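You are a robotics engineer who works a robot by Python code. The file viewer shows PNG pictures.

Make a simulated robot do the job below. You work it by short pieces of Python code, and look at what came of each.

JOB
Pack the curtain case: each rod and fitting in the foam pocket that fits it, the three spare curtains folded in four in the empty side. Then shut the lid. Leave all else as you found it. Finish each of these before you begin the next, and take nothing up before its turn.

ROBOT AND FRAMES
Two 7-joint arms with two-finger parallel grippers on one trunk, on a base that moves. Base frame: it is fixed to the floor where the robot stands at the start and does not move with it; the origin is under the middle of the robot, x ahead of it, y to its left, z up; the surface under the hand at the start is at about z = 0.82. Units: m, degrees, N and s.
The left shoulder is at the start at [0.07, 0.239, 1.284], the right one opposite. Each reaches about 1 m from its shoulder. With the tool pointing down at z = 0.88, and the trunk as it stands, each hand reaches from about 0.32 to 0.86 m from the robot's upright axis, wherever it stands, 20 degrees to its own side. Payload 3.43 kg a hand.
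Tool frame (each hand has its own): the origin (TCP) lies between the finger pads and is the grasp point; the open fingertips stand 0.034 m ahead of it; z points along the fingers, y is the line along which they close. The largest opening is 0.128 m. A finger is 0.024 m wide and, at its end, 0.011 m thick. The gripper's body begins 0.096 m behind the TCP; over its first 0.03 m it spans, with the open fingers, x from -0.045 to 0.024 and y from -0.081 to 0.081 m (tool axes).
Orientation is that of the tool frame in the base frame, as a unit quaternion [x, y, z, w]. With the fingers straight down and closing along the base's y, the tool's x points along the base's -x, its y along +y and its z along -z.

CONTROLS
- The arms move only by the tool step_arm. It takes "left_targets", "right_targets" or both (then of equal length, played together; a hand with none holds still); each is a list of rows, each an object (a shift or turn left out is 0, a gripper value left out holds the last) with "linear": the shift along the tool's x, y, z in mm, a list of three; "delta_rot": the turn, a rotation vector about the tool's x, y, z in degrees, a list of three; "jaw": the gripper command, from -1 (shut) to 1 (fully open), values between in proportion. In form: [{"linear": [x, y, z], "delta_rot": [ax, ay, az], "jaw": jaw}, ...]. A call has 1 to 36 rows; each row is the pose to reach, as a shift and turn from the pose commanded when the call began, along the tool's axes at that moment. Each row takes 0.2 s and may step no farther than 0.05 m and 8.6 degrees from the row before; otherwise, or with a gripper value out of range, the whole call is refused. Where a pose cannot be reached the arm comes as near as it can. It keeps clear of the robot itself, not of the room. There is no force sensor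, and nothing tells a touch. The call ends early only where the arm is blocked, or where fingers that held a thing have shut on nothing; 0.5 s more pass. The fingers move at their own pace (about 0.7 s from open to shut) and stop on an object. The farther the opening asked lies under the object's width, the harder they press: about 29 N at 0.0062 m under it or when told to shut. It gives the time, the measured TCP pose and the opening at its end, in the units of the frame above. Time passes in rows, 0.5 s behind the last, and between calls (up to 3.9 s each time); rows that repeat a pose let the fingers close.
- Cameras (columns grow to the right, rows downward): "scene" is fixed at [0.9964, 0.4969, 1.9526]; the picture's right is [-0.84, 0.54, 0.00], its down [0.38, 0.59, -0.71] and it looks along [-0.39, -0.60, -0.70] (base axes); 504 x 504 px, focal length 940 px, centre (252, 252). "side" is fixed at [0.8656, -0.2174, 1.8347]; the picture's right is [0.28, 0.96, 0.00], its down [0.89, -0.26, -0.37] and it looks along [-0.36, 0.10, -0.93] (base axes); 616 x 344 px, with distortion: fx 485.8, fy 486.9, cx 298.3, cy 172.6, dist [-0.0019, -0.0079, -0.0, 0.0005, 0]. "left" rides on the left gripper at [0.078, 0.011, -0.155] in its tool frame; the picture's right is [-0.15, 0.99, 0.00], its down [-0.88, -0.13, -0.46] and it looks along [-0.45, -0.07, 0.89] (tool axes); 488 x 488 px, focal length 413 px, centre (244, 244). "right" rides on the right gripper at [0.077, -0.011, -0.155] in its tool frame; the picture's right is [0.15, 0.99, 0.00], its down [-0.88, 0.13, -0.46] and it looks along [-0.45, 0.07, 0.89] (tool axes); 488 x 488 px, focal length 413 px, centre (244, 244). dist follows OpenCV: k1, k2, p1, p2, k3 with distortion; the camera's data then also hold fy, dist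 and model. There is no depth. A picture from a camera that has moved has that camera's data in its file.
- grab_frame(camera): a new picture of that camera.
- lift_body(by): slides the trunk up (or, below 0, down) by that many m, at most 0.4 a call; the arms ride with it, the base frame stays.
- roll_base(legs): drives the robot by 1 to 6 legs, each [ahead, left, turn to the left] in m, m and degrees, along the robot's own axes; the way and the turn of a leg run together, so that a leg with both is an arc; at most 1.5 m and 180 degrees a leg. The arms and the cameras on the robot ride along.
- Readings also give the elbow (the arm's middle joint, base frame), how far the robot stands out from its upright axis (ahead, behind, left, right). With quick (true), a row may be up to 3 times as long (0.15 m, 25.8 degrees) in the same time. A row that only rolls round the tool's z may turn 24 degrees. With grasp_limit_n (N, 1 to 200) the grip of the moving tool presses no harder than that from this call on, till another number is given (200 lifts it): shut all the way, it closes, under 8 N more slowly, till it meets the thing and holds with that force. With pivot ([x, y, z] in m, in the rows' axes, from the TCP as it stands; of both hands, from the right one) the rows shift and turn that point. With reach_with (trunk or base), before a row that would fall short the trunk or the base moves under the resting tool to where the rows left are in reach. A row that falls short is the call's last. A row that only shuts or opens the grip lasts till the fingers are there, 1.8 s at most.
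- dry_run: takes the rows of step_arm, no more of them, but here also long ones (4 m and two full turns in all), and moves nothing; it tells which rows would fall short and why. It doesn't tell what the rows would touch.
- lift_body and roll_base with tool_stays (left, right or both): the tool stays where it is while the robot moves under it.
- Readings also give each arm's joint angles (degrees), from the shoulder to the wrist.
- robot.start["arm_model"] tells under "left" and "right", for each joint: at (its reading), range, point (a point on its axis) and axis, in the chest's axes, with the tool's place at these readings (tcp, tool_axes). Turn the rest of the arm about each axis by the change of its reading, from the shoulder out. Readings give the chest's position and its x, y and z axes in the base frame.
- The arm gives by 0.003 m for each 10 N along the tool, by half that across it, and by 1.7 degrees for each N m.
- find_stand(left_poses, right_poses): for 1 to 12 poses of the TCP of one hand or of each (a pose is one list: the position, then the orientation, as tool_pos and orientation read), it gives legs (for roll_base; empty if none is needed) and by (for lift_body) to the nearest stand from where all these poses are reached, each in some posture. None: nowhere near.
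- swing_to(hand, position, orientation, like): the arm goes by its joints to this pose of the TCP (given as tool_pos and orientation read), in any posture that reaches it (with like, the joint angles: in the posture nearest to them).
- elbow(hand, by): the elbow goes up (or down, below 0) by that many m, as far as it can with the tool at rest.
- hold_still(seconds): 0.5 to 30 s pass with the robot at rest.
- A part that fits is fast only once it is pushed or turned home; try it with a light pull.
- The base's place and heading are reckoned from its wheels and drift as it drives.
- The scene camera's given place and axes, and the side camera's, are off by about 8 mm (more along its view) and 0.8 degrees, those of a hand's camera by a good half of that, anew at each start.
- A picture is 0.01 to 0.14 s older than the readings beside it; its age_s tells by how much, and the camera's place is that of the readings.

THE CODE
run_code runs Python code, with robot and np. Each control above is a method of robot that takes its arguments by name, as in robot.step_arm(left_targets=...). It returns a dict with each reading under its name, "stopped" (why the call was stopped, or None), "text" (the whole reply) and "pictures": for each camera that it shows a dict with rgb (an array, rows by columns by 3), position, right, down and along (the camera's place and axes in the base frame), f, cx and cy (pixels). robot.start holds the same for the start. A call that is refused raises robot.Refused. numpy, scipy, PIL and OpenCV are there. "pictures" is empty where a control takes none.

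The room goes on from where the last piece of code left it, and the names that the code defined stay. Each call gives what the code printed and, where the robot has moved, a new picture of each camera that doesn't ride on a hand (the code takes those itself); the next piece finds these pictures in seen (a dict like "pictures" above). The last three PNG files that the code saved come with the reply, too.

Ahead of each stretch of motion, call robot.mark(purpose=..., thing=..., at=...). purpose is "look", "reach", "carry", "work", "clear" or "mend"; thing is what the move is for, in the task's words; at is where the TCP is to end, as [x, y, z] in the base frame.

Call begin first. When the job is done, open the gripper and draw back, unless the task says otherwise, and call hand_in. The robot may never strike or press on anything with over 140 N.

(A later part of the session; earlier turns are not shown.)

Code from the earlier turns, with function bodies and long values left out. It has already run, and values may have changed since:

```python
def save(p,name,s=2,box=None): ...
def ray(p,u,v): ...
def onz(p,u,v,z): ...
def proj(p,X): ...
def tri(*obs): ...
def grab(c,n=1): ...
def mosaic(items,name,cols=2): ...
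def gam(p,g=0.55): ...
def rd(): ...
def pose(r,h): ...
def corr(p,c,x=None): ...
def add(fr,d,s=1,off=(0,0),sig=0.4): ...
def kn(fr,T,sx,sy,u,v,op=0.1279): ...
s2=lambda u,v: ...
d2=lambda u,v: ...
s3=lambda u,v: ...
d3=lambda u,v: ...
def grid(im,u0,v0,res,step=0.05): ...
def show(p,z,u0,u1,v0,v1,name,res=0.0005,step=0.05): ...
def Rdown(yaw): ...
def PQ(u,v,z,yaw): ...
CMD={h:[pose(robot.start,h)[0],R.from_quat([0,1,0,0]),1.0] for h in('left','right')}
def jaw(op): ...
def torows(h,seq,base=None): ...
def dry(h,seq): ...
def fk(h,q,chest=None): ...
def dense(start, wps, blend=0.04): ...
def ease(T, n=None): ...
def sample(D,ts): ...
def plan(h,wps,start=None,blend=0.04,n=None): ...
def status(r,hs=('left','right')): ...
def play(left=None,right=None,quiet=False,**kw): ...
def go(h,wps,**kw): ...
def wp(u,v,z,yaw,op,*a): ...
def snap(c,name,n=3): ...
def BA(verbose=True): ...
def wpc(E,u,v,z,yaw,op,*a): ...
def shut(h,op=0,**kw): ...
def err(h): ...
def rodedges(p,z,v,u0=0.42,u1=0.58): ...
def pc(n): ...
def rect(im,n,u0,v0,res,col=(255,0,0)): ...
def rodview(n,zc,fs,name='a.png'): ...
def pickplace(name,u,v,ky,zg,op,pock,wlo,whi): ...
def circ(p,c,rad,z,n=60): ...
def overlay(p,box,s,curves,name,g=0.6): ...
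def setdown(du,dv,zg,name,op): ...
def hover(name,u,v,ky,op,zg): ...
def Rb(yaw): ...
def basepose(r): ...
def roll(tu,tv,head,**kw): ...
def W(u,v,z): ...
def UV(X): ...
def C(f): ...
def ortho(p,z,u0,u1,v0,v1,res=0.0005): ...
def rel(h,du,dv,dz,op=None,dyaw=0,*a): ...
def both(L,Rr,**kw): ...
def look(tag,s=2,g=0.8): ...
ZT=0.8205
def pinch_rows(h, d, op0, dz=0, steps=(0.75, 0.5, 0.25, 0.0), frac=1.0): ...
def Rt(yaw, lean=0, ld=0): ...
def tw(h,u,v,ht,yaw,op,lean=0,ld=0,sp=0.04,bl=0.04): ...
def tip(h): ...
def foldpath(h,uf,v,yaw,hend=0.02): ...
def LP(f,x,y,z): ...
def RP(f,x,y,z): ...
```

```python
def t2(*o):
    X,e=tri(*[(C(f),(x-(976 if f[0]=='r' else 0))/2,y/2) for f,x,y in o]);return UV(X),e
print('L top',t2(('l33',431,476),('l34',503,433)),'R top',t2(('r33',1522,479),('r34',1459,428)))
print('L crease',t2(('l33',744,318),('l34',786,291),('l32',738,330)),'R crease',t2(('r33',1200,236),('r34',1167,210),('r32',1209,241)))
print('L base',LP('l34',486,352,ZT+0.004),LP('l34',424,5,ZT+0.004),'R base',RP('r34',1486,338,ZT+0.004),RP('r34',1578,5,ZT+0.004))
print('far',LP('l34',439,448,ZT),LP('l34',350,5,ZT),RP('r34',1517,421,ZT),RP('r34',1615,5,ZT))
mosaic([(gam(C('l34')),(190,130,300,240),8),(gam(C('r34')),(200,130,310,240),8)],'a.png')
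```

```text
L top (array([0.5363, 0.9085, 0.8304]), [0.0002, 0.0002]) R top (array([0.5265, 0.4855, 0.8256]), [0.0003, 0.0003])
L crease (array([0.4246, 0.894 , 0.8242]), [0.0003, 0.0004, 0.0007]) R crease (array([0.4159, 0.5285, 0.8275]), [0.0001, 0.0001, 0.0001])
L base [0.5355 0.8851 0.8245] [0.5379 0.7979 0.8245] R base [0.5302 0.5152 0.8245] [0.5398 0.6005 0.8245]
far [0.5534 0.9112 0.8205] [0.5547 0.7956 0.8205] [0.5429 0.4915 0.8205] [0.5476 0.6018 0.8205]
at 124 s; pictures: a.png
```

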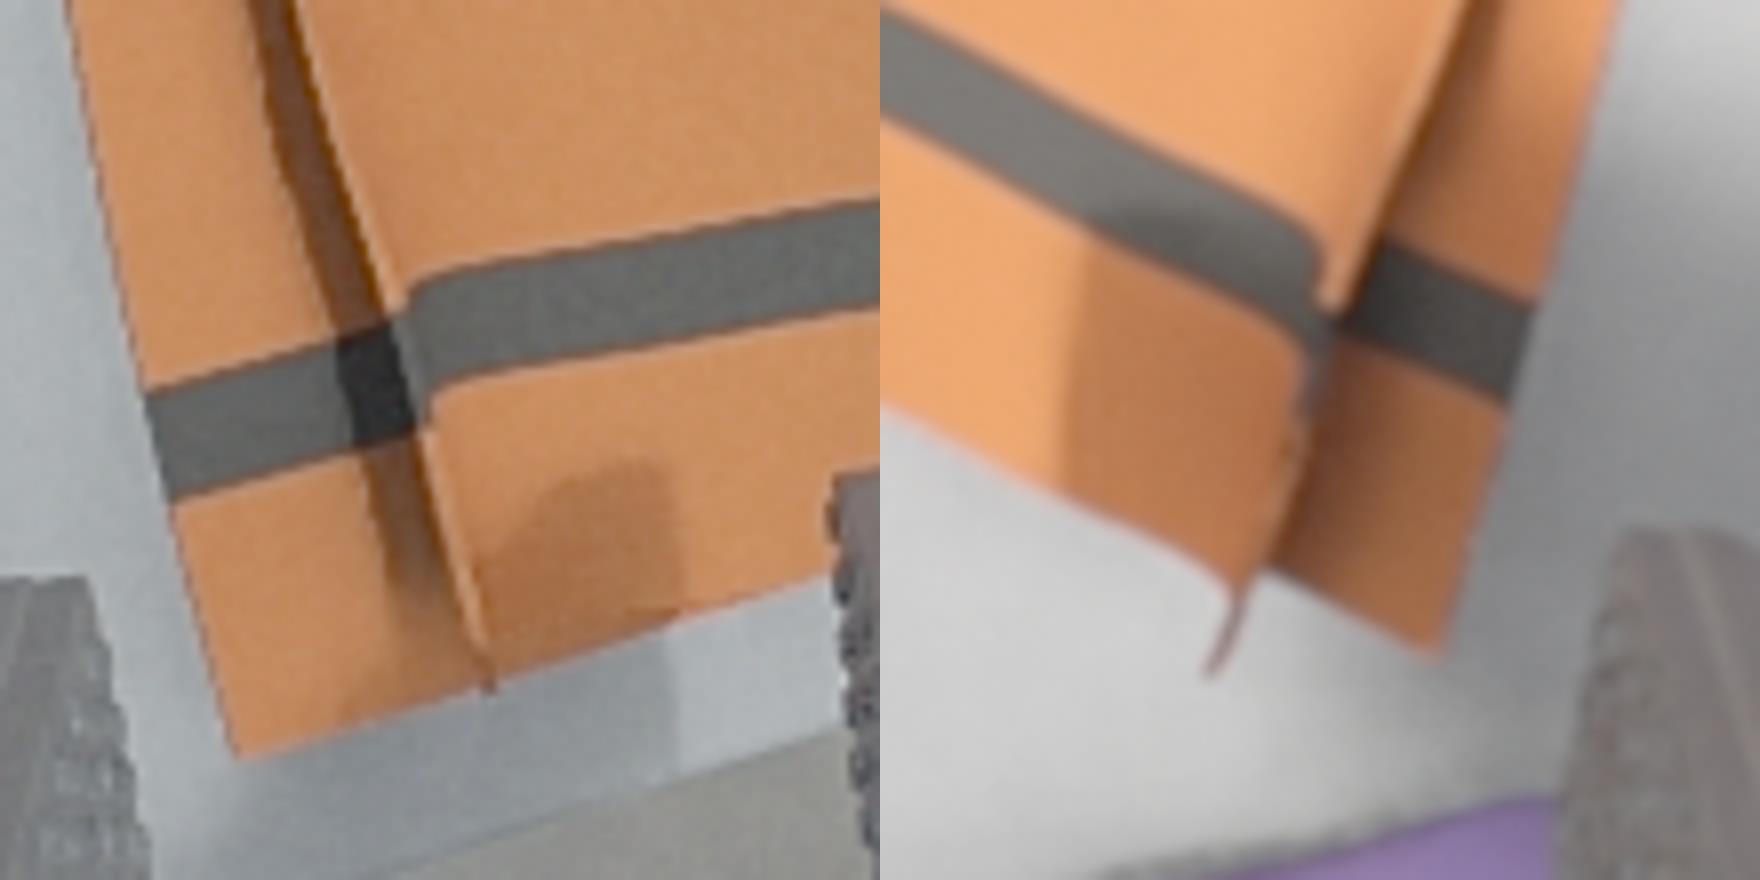

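```python
robot.mark(purpose='work',thing='orange curtain',at=list(map(float,W(0.565,0.56,0.86))))
L=[tw('left',0.544,0.85,0.04,90,0.04,3,0,0.025),tw('left',0.544,0.845,0.011,90,0.04,0,0,0.015,0.01),tw('left',0.572,0.845,0.004,90,0.04,0,0,0.012)]
Rr=[tw('right',0.539,0.55,0.045,-90,0.04,3,0,0.025),tw('right',0.539,0.555,0.011,-90,0.04,0,0,0.015,0.01),tw('right',0.567,0.555,0.004,-90,0.04,0,0,0.012)]
r=both(L,Rr)
a,b=look('35');print(tip('left'),tip('right'))
```

```text
left uvz [0.5721 0.8453 0.8591] err mm [ 0.4  1.6 -0.1] deg [ 0.16 -0.01  0.01] open 0.039 q [88.6, 46.9, -117.5, 99.8, -96.8, 62.1, -34.3]
right uvz [0.5667 0.5555 0.8598] err mm [-0.   1.9  1.2] deg [-0.18 -0.15  0.01] open 0.0387 q [83.6, 9.8, -109.9, 87.9, -96.5, 69.0, -10.2]
t 126.2 stopped None chest [0.084, 0.5266, 1.2816]
[0.5721 0.8454 0.0036] [0.5668 0.5554 0.0043]
at 126 s; pictures: scene, side, a.png
```

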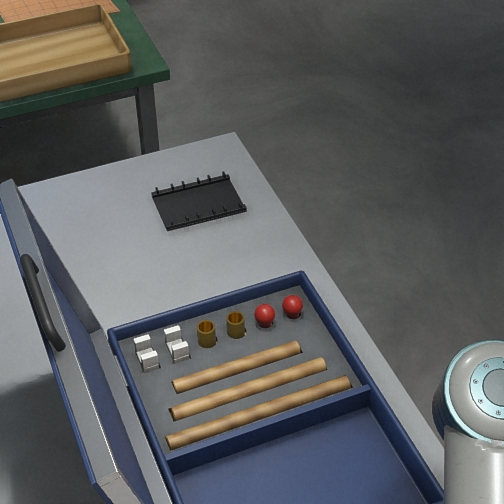

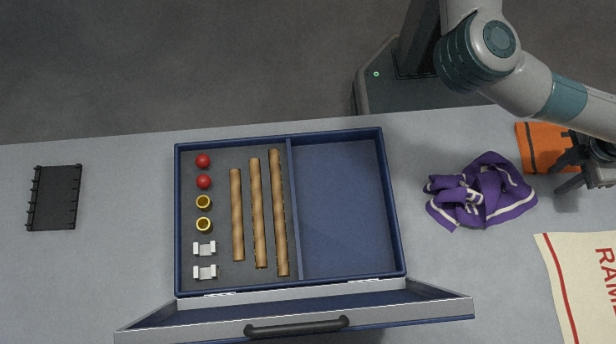

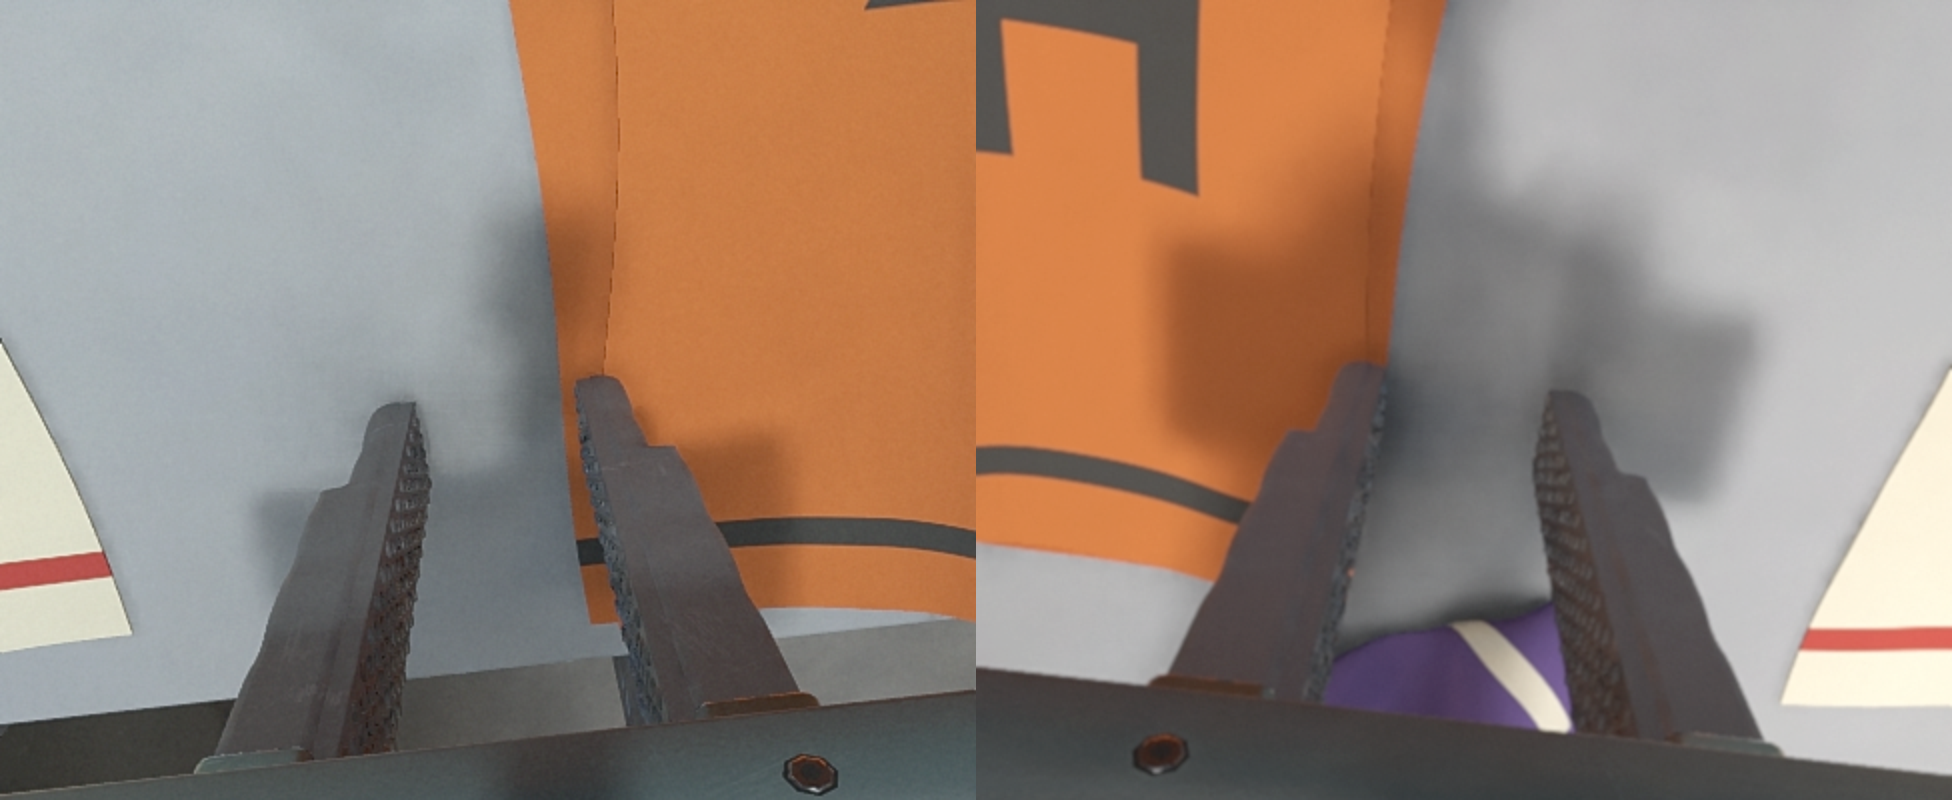

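```python
robot.mark(purpose='reach',thing='orange curtain',at=list(map(float,W(0.488,0.896,0.856))))
L=[tw('left',0.572,0.846,0.03,90,0.04,0,0,0.025,0.02),tw('left',0.54,0.87,0.075,55,0.045,0,0,0.03),tw('left',0.488,0.896,0.07,0,0.048,0,0,0.03),tw('left',0.488,0.896,0.035,0,0.048,0,0,0.02)]
Rr=[tw('right',0.567,0.555,0.04,-90,0.04,0,0,0.025,0.02),tw('right',0.55,0.50,0.15,-75,0.05,0,0,0.04),tw('right',0.46,0.24,0.25,0,0.06,0,0,0.04)]
r=both(L,Rr)
a,b=look('36');print(tip('left'),tip('right'))
show(C('s36'),ZT+0.002,0.35,0.62,0.42,0.8,'b.png',0.0003,0.02)
show(C('l36'),ZT+0.002,0.39,0.6,0.74,0.96,'c.png',0.00025,0.02)
```

```text
left uvz [0.4888 0.896  0.8909] err mm [1.  1.2 0.7] deg [ 0.1  -0.12 -0.24] open 0.0478 q [95.6, 59.7, -123.0, 115.8, -100.7, 63.4, -121.6]
right uvz [0.4594 0.2402 1.1065] err mm [-0.4  1.7  1.9] deg [-0.03 -0.34  0.21] open 0.0588 q [108.3, 58.9, -101.5, 126.0, -80.4, 87.7, -115.0]
t 129.8 stopped None chest [0.0826, 0.5256, 1.2783]
[0.4888 0.8961 0.0354] [0.4596 0.2402 0.251 ]
at 130 s; pictures: scene, side, a.png, b.png, c.png
```

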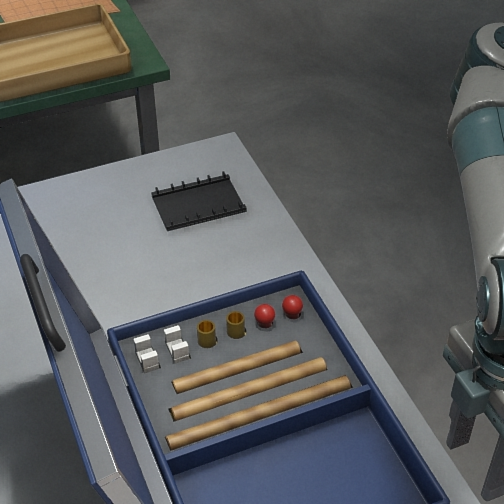

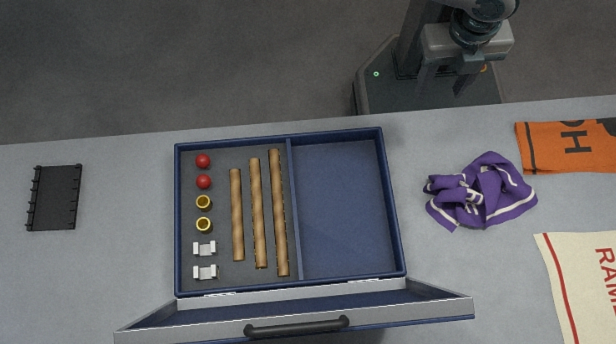

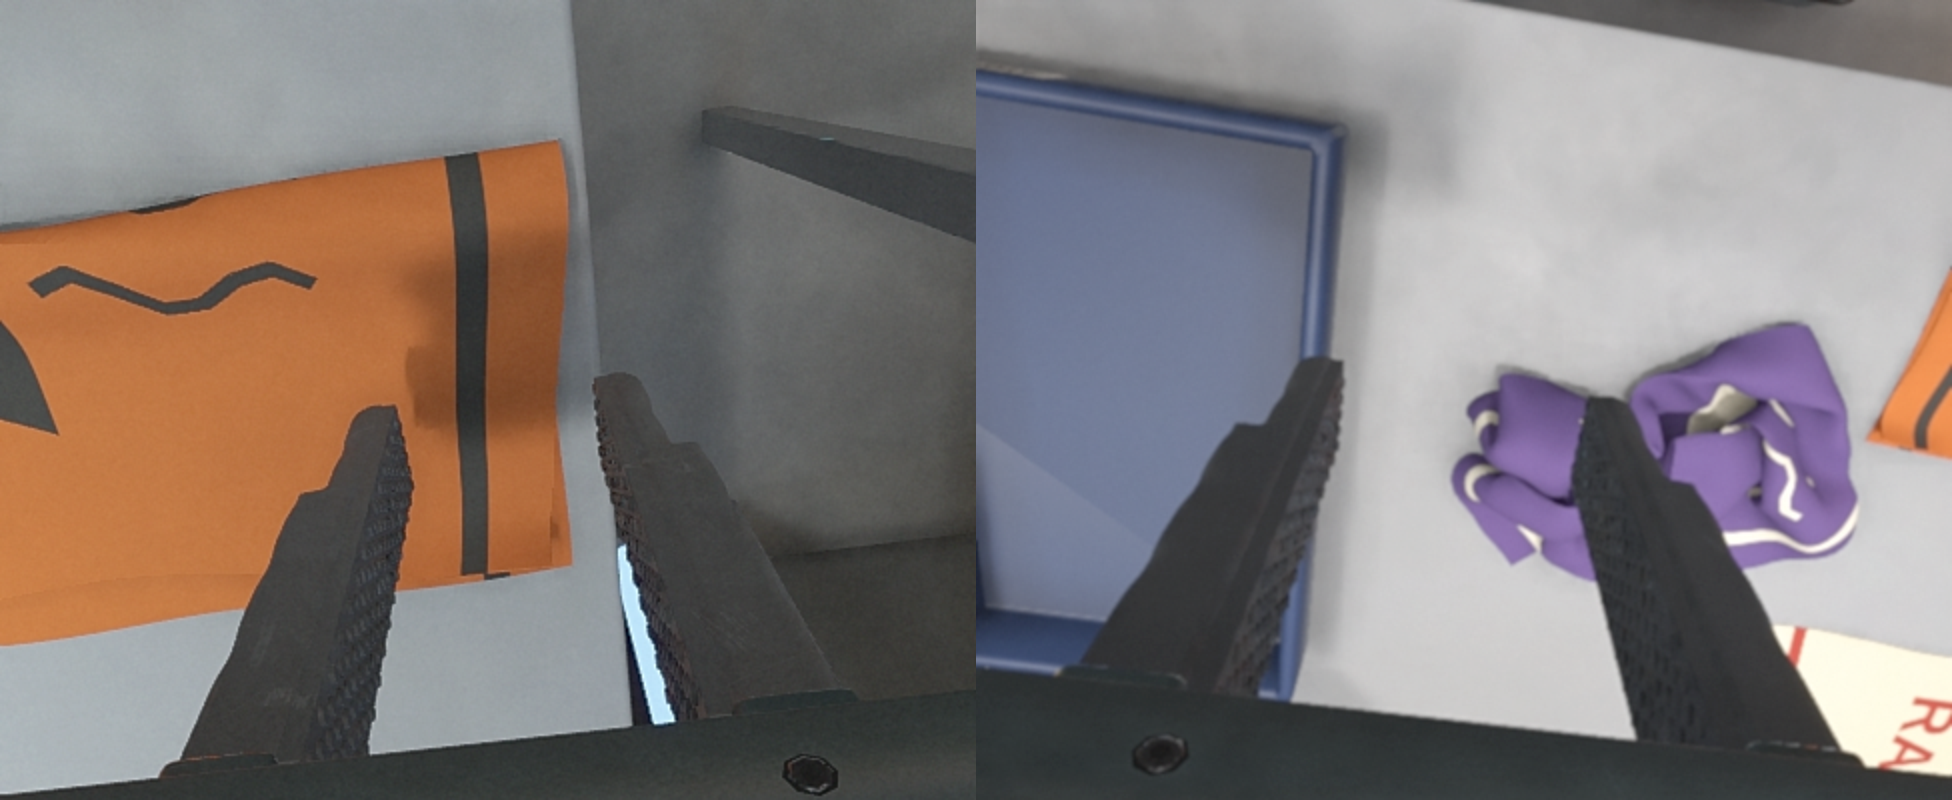

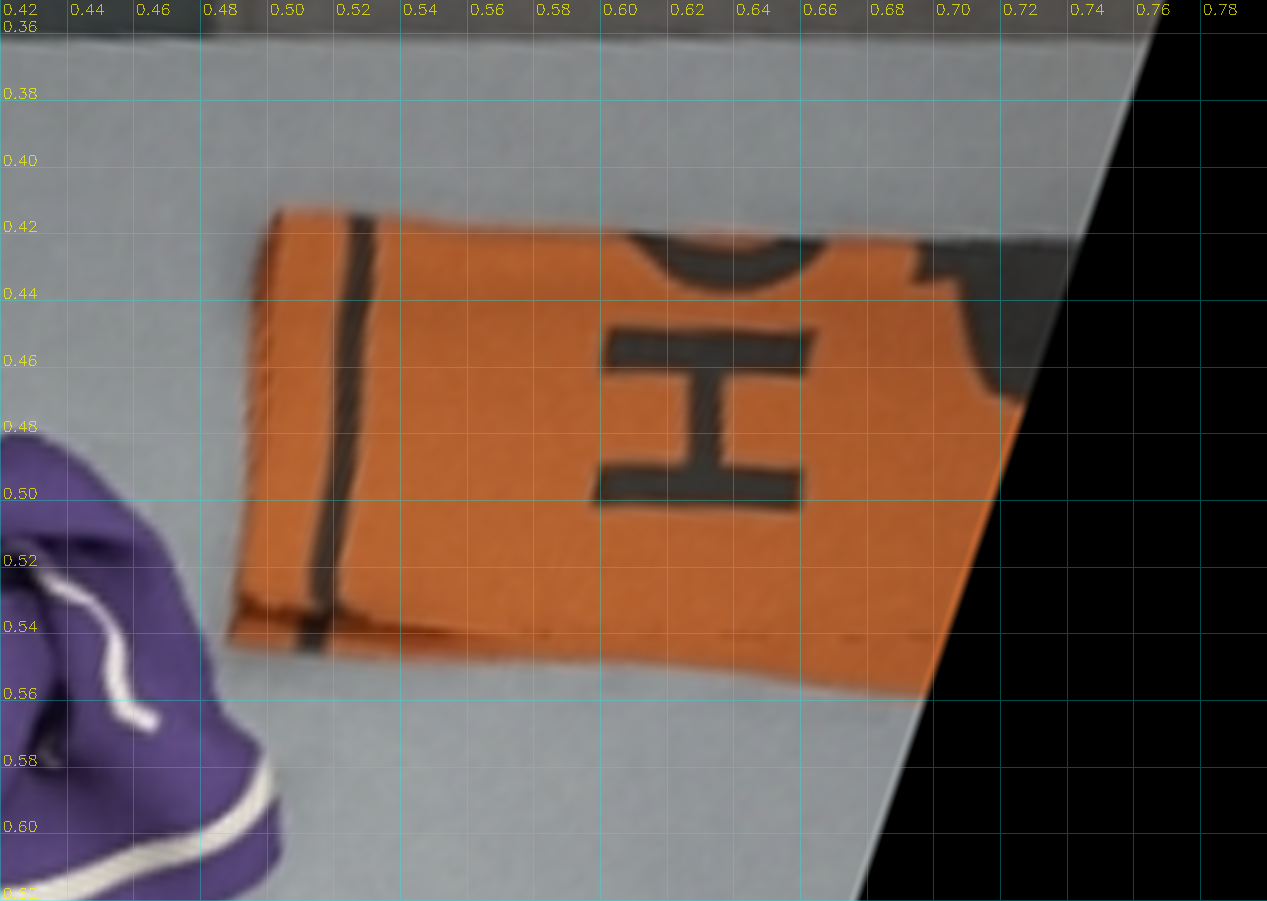

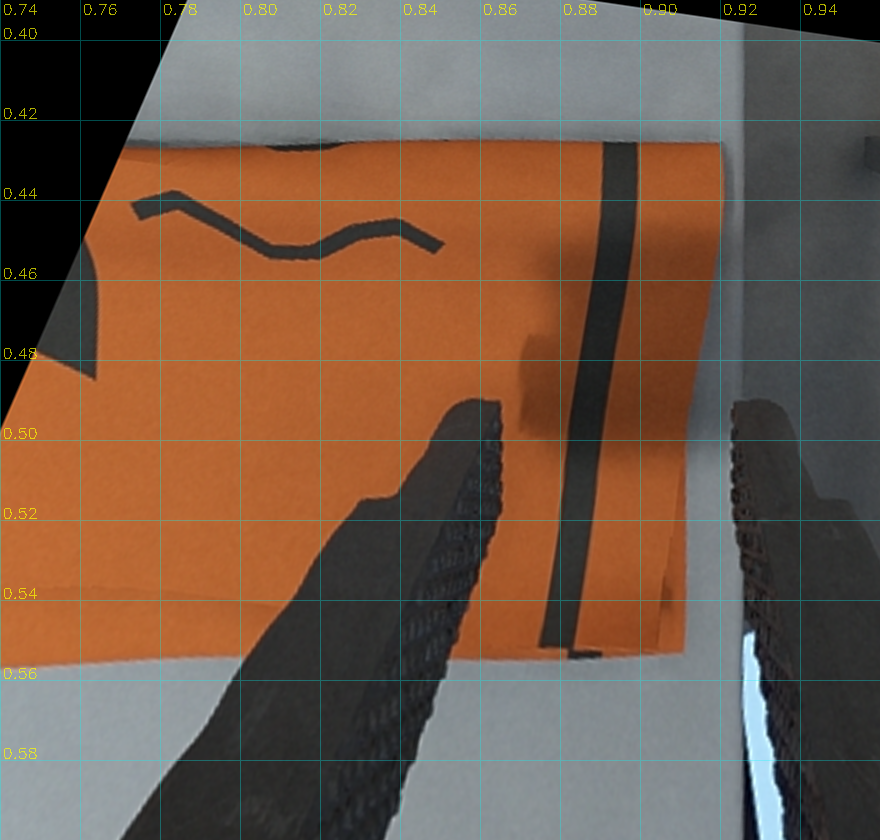

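```python
r=go('left',[tw('left',0.489,0.8945,0.008,0,0.048,0,0,0.02,0.005),tw('left',0.489,0.8945,-0.002,0,0.048,0,0,0.008)])
r=play(left=pinch_rows('left',(0,-1),0.048,0.0))
p=snap('left','l37');save(gam(p,0.8),'a.png',3);print(tip('left'))
```

```text
left uvz [0.4888 0.8942 0.8561] err mm [0.  1.  2.9] deg [-0.01 -0.11 -0.24] open 0.0478 q [91.3, 58.2, -123.3, 113.3, -103.5, 60.3, -120.9]
t 131.0 stopped None chest [0.082, 0.5252, 1.2785]
left uvz [0.4901 0.8699 0.8562] err mm [1.3 0.5 3. ] deg [ 0.33 -0.15 -0.13] open 0.0062 q [90.6, 55.4, -122.4, 114.2, -104.4, 61.1, -117.0]
t 132.4 stopped None chest [0.0822, 0.5251, 1.2783]
[0.4902 0.8702 0.0007]
at 132 s; pictures: scene, side, a.png
```

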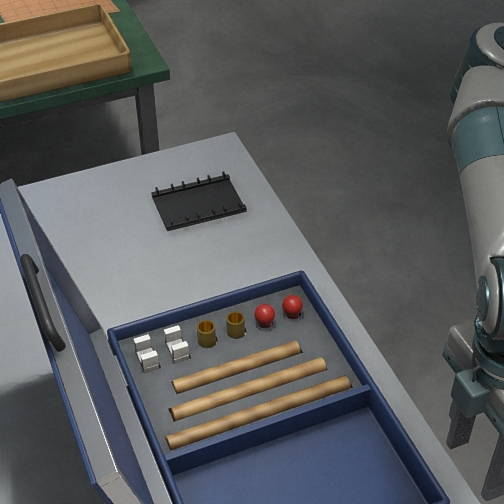

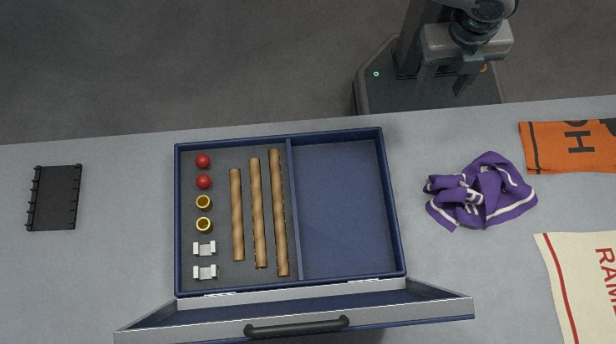

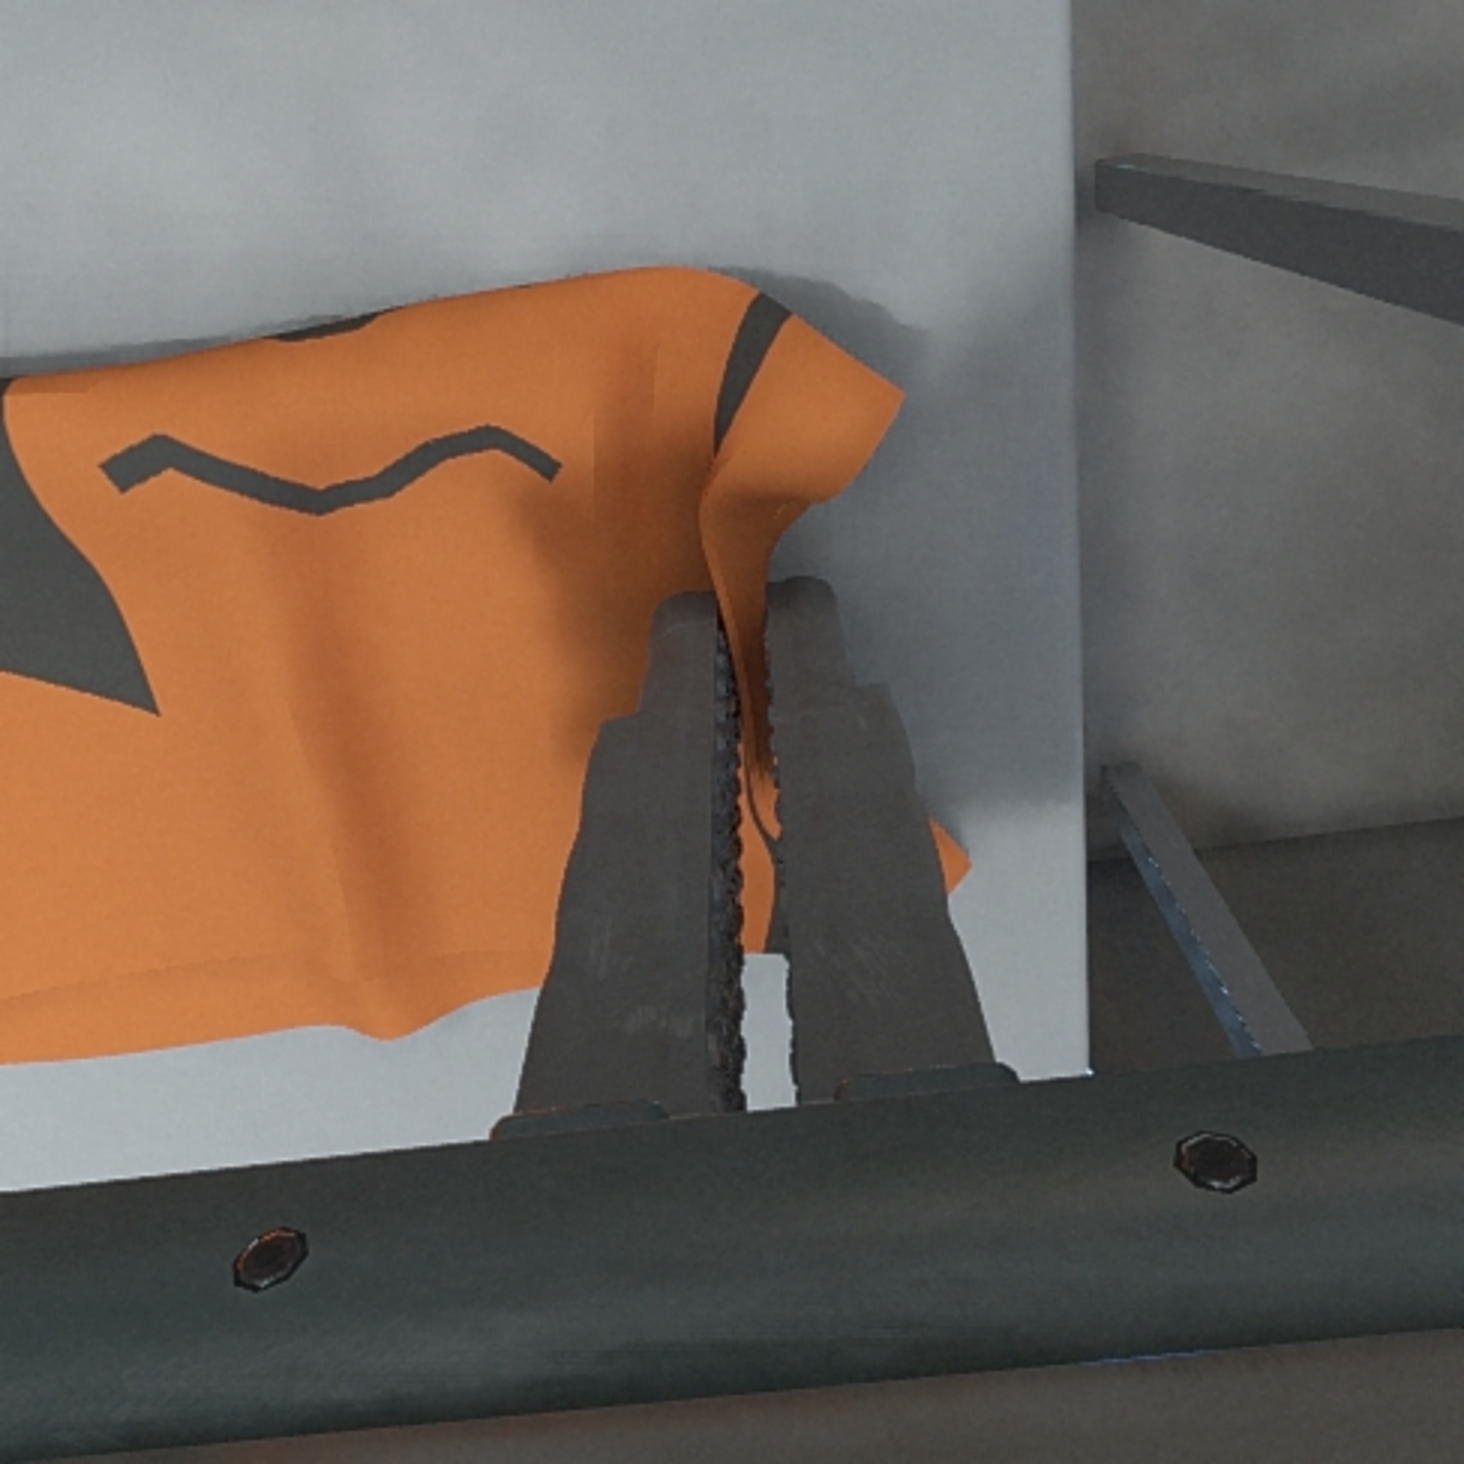

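```python
robot.mark(purpose='work',thing='orange curtain',at=list(map(float,W(0.478,0.53,0.875))))
r=go('left',[tw('left',0.489,0.855,0.045,0,0,0,0,0.02),tw('left',0.488,0.80,0.11,0,0,4,-90,0.025),tw('left',0.486,0.735,0.135,0,0,8,-90,0.025)])
a,b=look('38');print(tip('left'))
save(C('s38'),'b.png',6,(480,40,616,200))
```

```text
left uvz [0.4858 0.7291 0.9897] err mm [-0.1  0.3 -0.2] deg [ 0.29 -0.1  -0.16] open 0.0057 q [102.8, 36.3, -115.7, 121.8, -91.7, 77.5, -95.9]
t 135.6 stopped None chest [0.0827, 0.5245, 1.2774]
[0.4858 0.7341 0.1346]
at 136 s; pictures: scene, side, a.png, b.png
```

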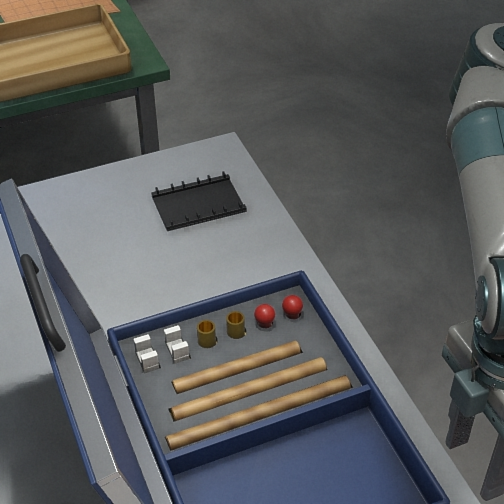

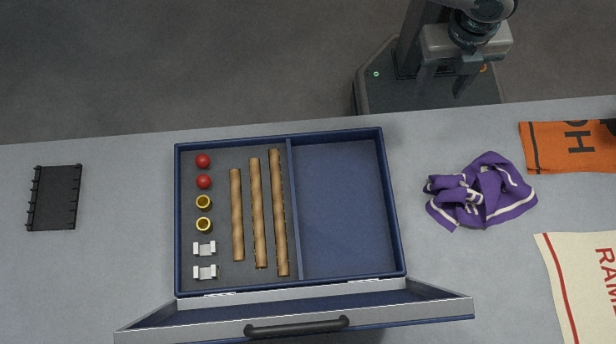

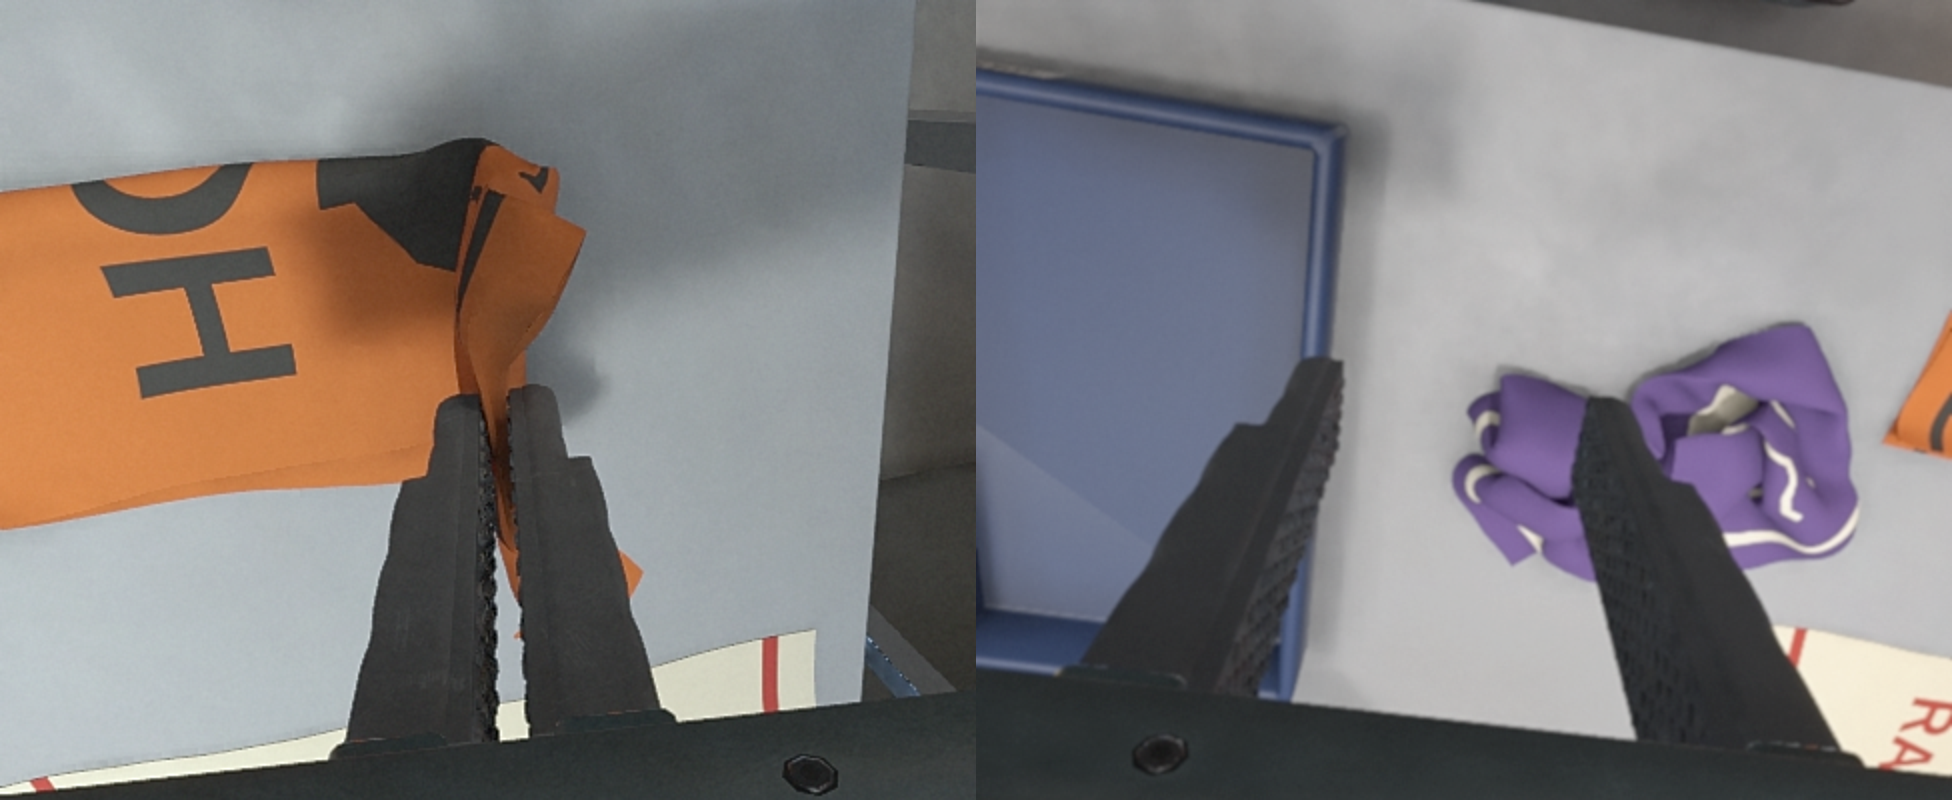

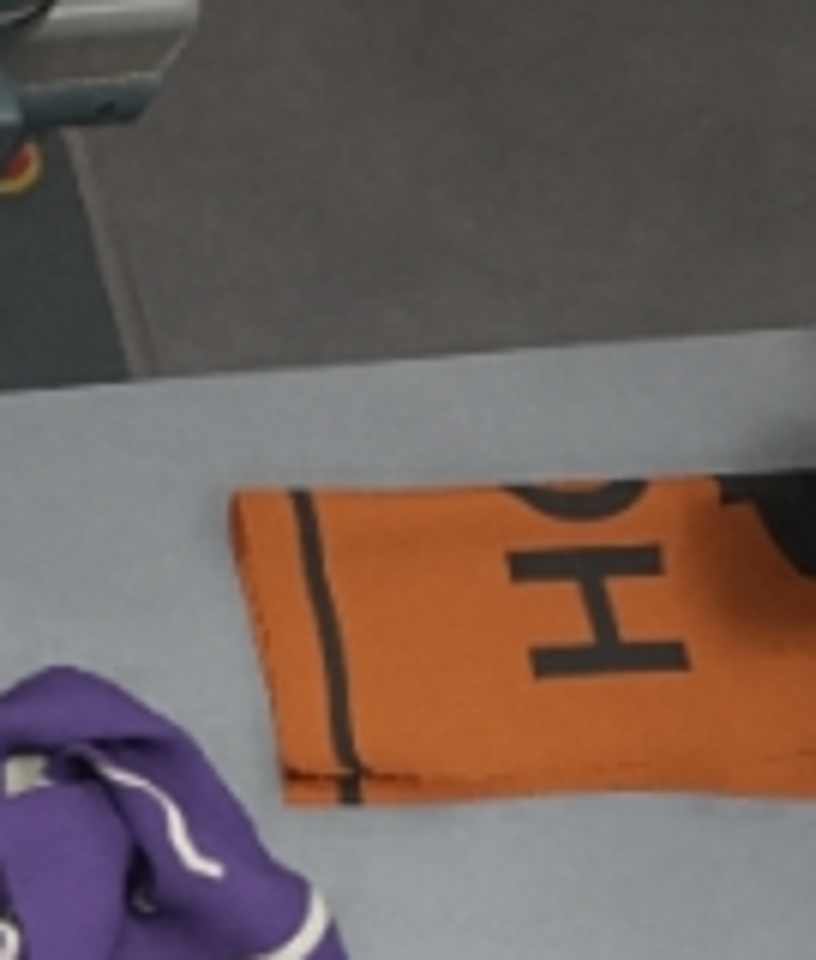

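```python
print([UV(onz(C('s38'),480+x/6,40+y/6,ZT+0.001)) for x,y in [(283,804),(258,660),(232,510)]])
r=go('left',[tw('left',0.483,0.66,0.125,0,0,14,-90,0.025),tw('left',0.480,0.585,0.08,0,0,21,-90,0.022),tw('left',0.478,0.540,0.024,0,0,25,-90,0.016)])
a,b=look('39');print(tip('left'))
save(C('s39'),'b.png',6,(480,40,616,200))
```

```text
[array([0.5427, 0.4974, 0.8215]), array([0.484 , 0.5035, 0.8215]), array([0.4204, 0.5101, 0.8215])]
left uvz [0.4776 0.5248 0.8748] err mm [-0.1  1.  -1.1] deg [ 0.16 -0.07 -0.04] open 0.0057 q [89.2, -3.4, -119.6, 92.8, -89.4, 85.5, -83.1]
t 138.8 stopped None chest [0.0827, 0.5228, 1.2795]
[0.4777 0.5397 0.0226]
at 139 s; pictures: scene, side, a.png, b.png
```

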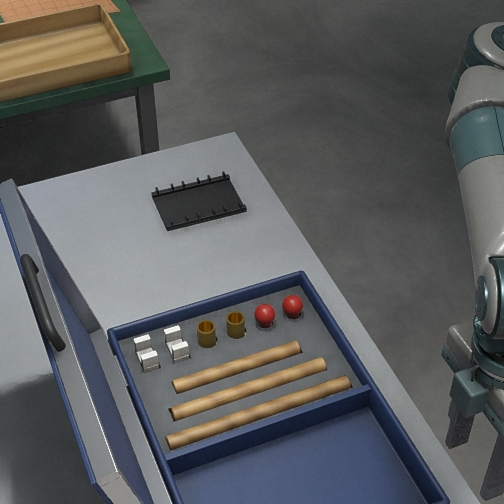

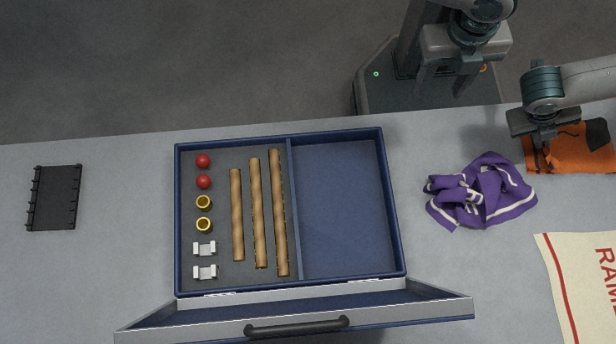

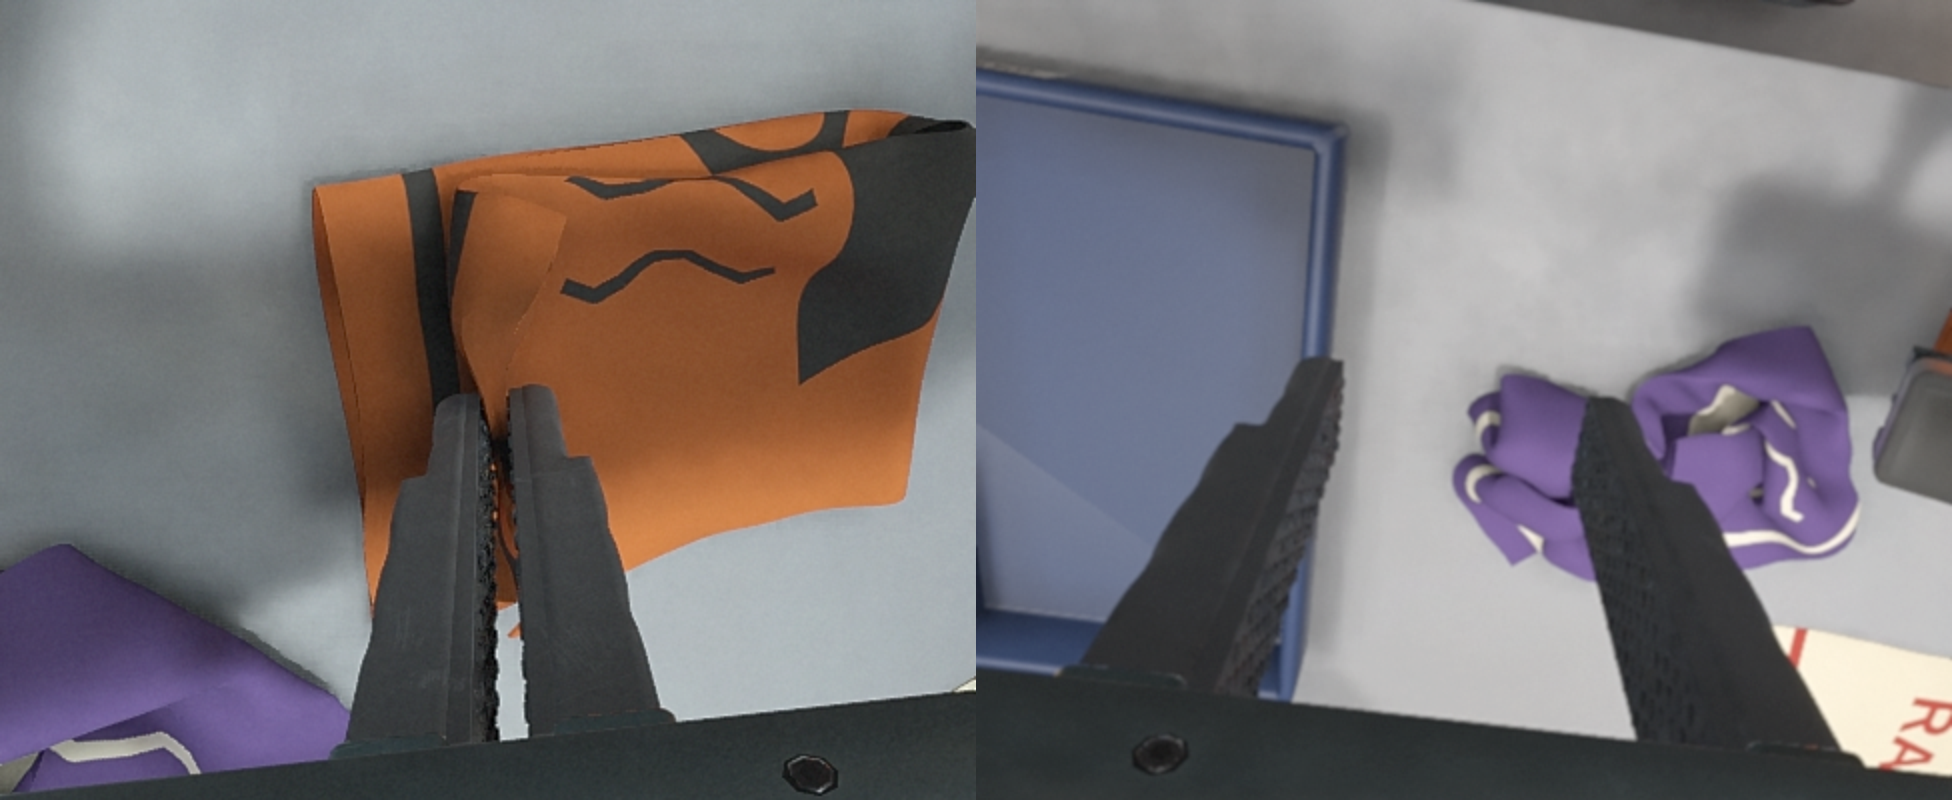

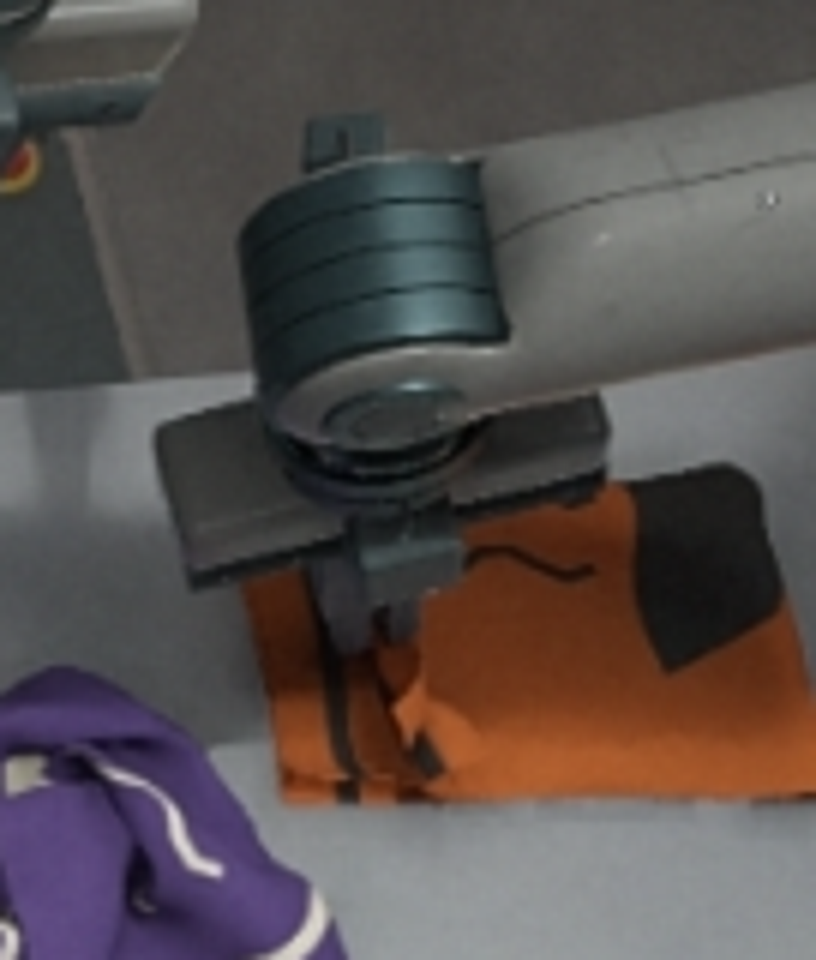

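```python
r=play(left=[rel('left',0,0,0.002,0.02),rel('left',0,0.0,0.005,0.045),rel('left',0,0.0,0.005,0.045)])
p=snap('left','l40');save(gam(p,0.8),'a.png',3);print(tip('left'))
save(snap('side','s40'),'b.png',6,(480,40,616,200))
```

```text
left uvz [0.4778 0.5244 0.8798] err mm [-0.   0.6 -1.1] deg [ 0.18  0.07 -0.13] open 0.0447 q [89.6, -3.3, -119.2, 93.1, -89.1, 85.8, -83.3]
t 139.7 stopped None chest [0.0826, 0.5228, 1.2795]
[0.4778 0.5393 0.0276]
at 140 s; pictures: scene, side, a.png, b.png
```

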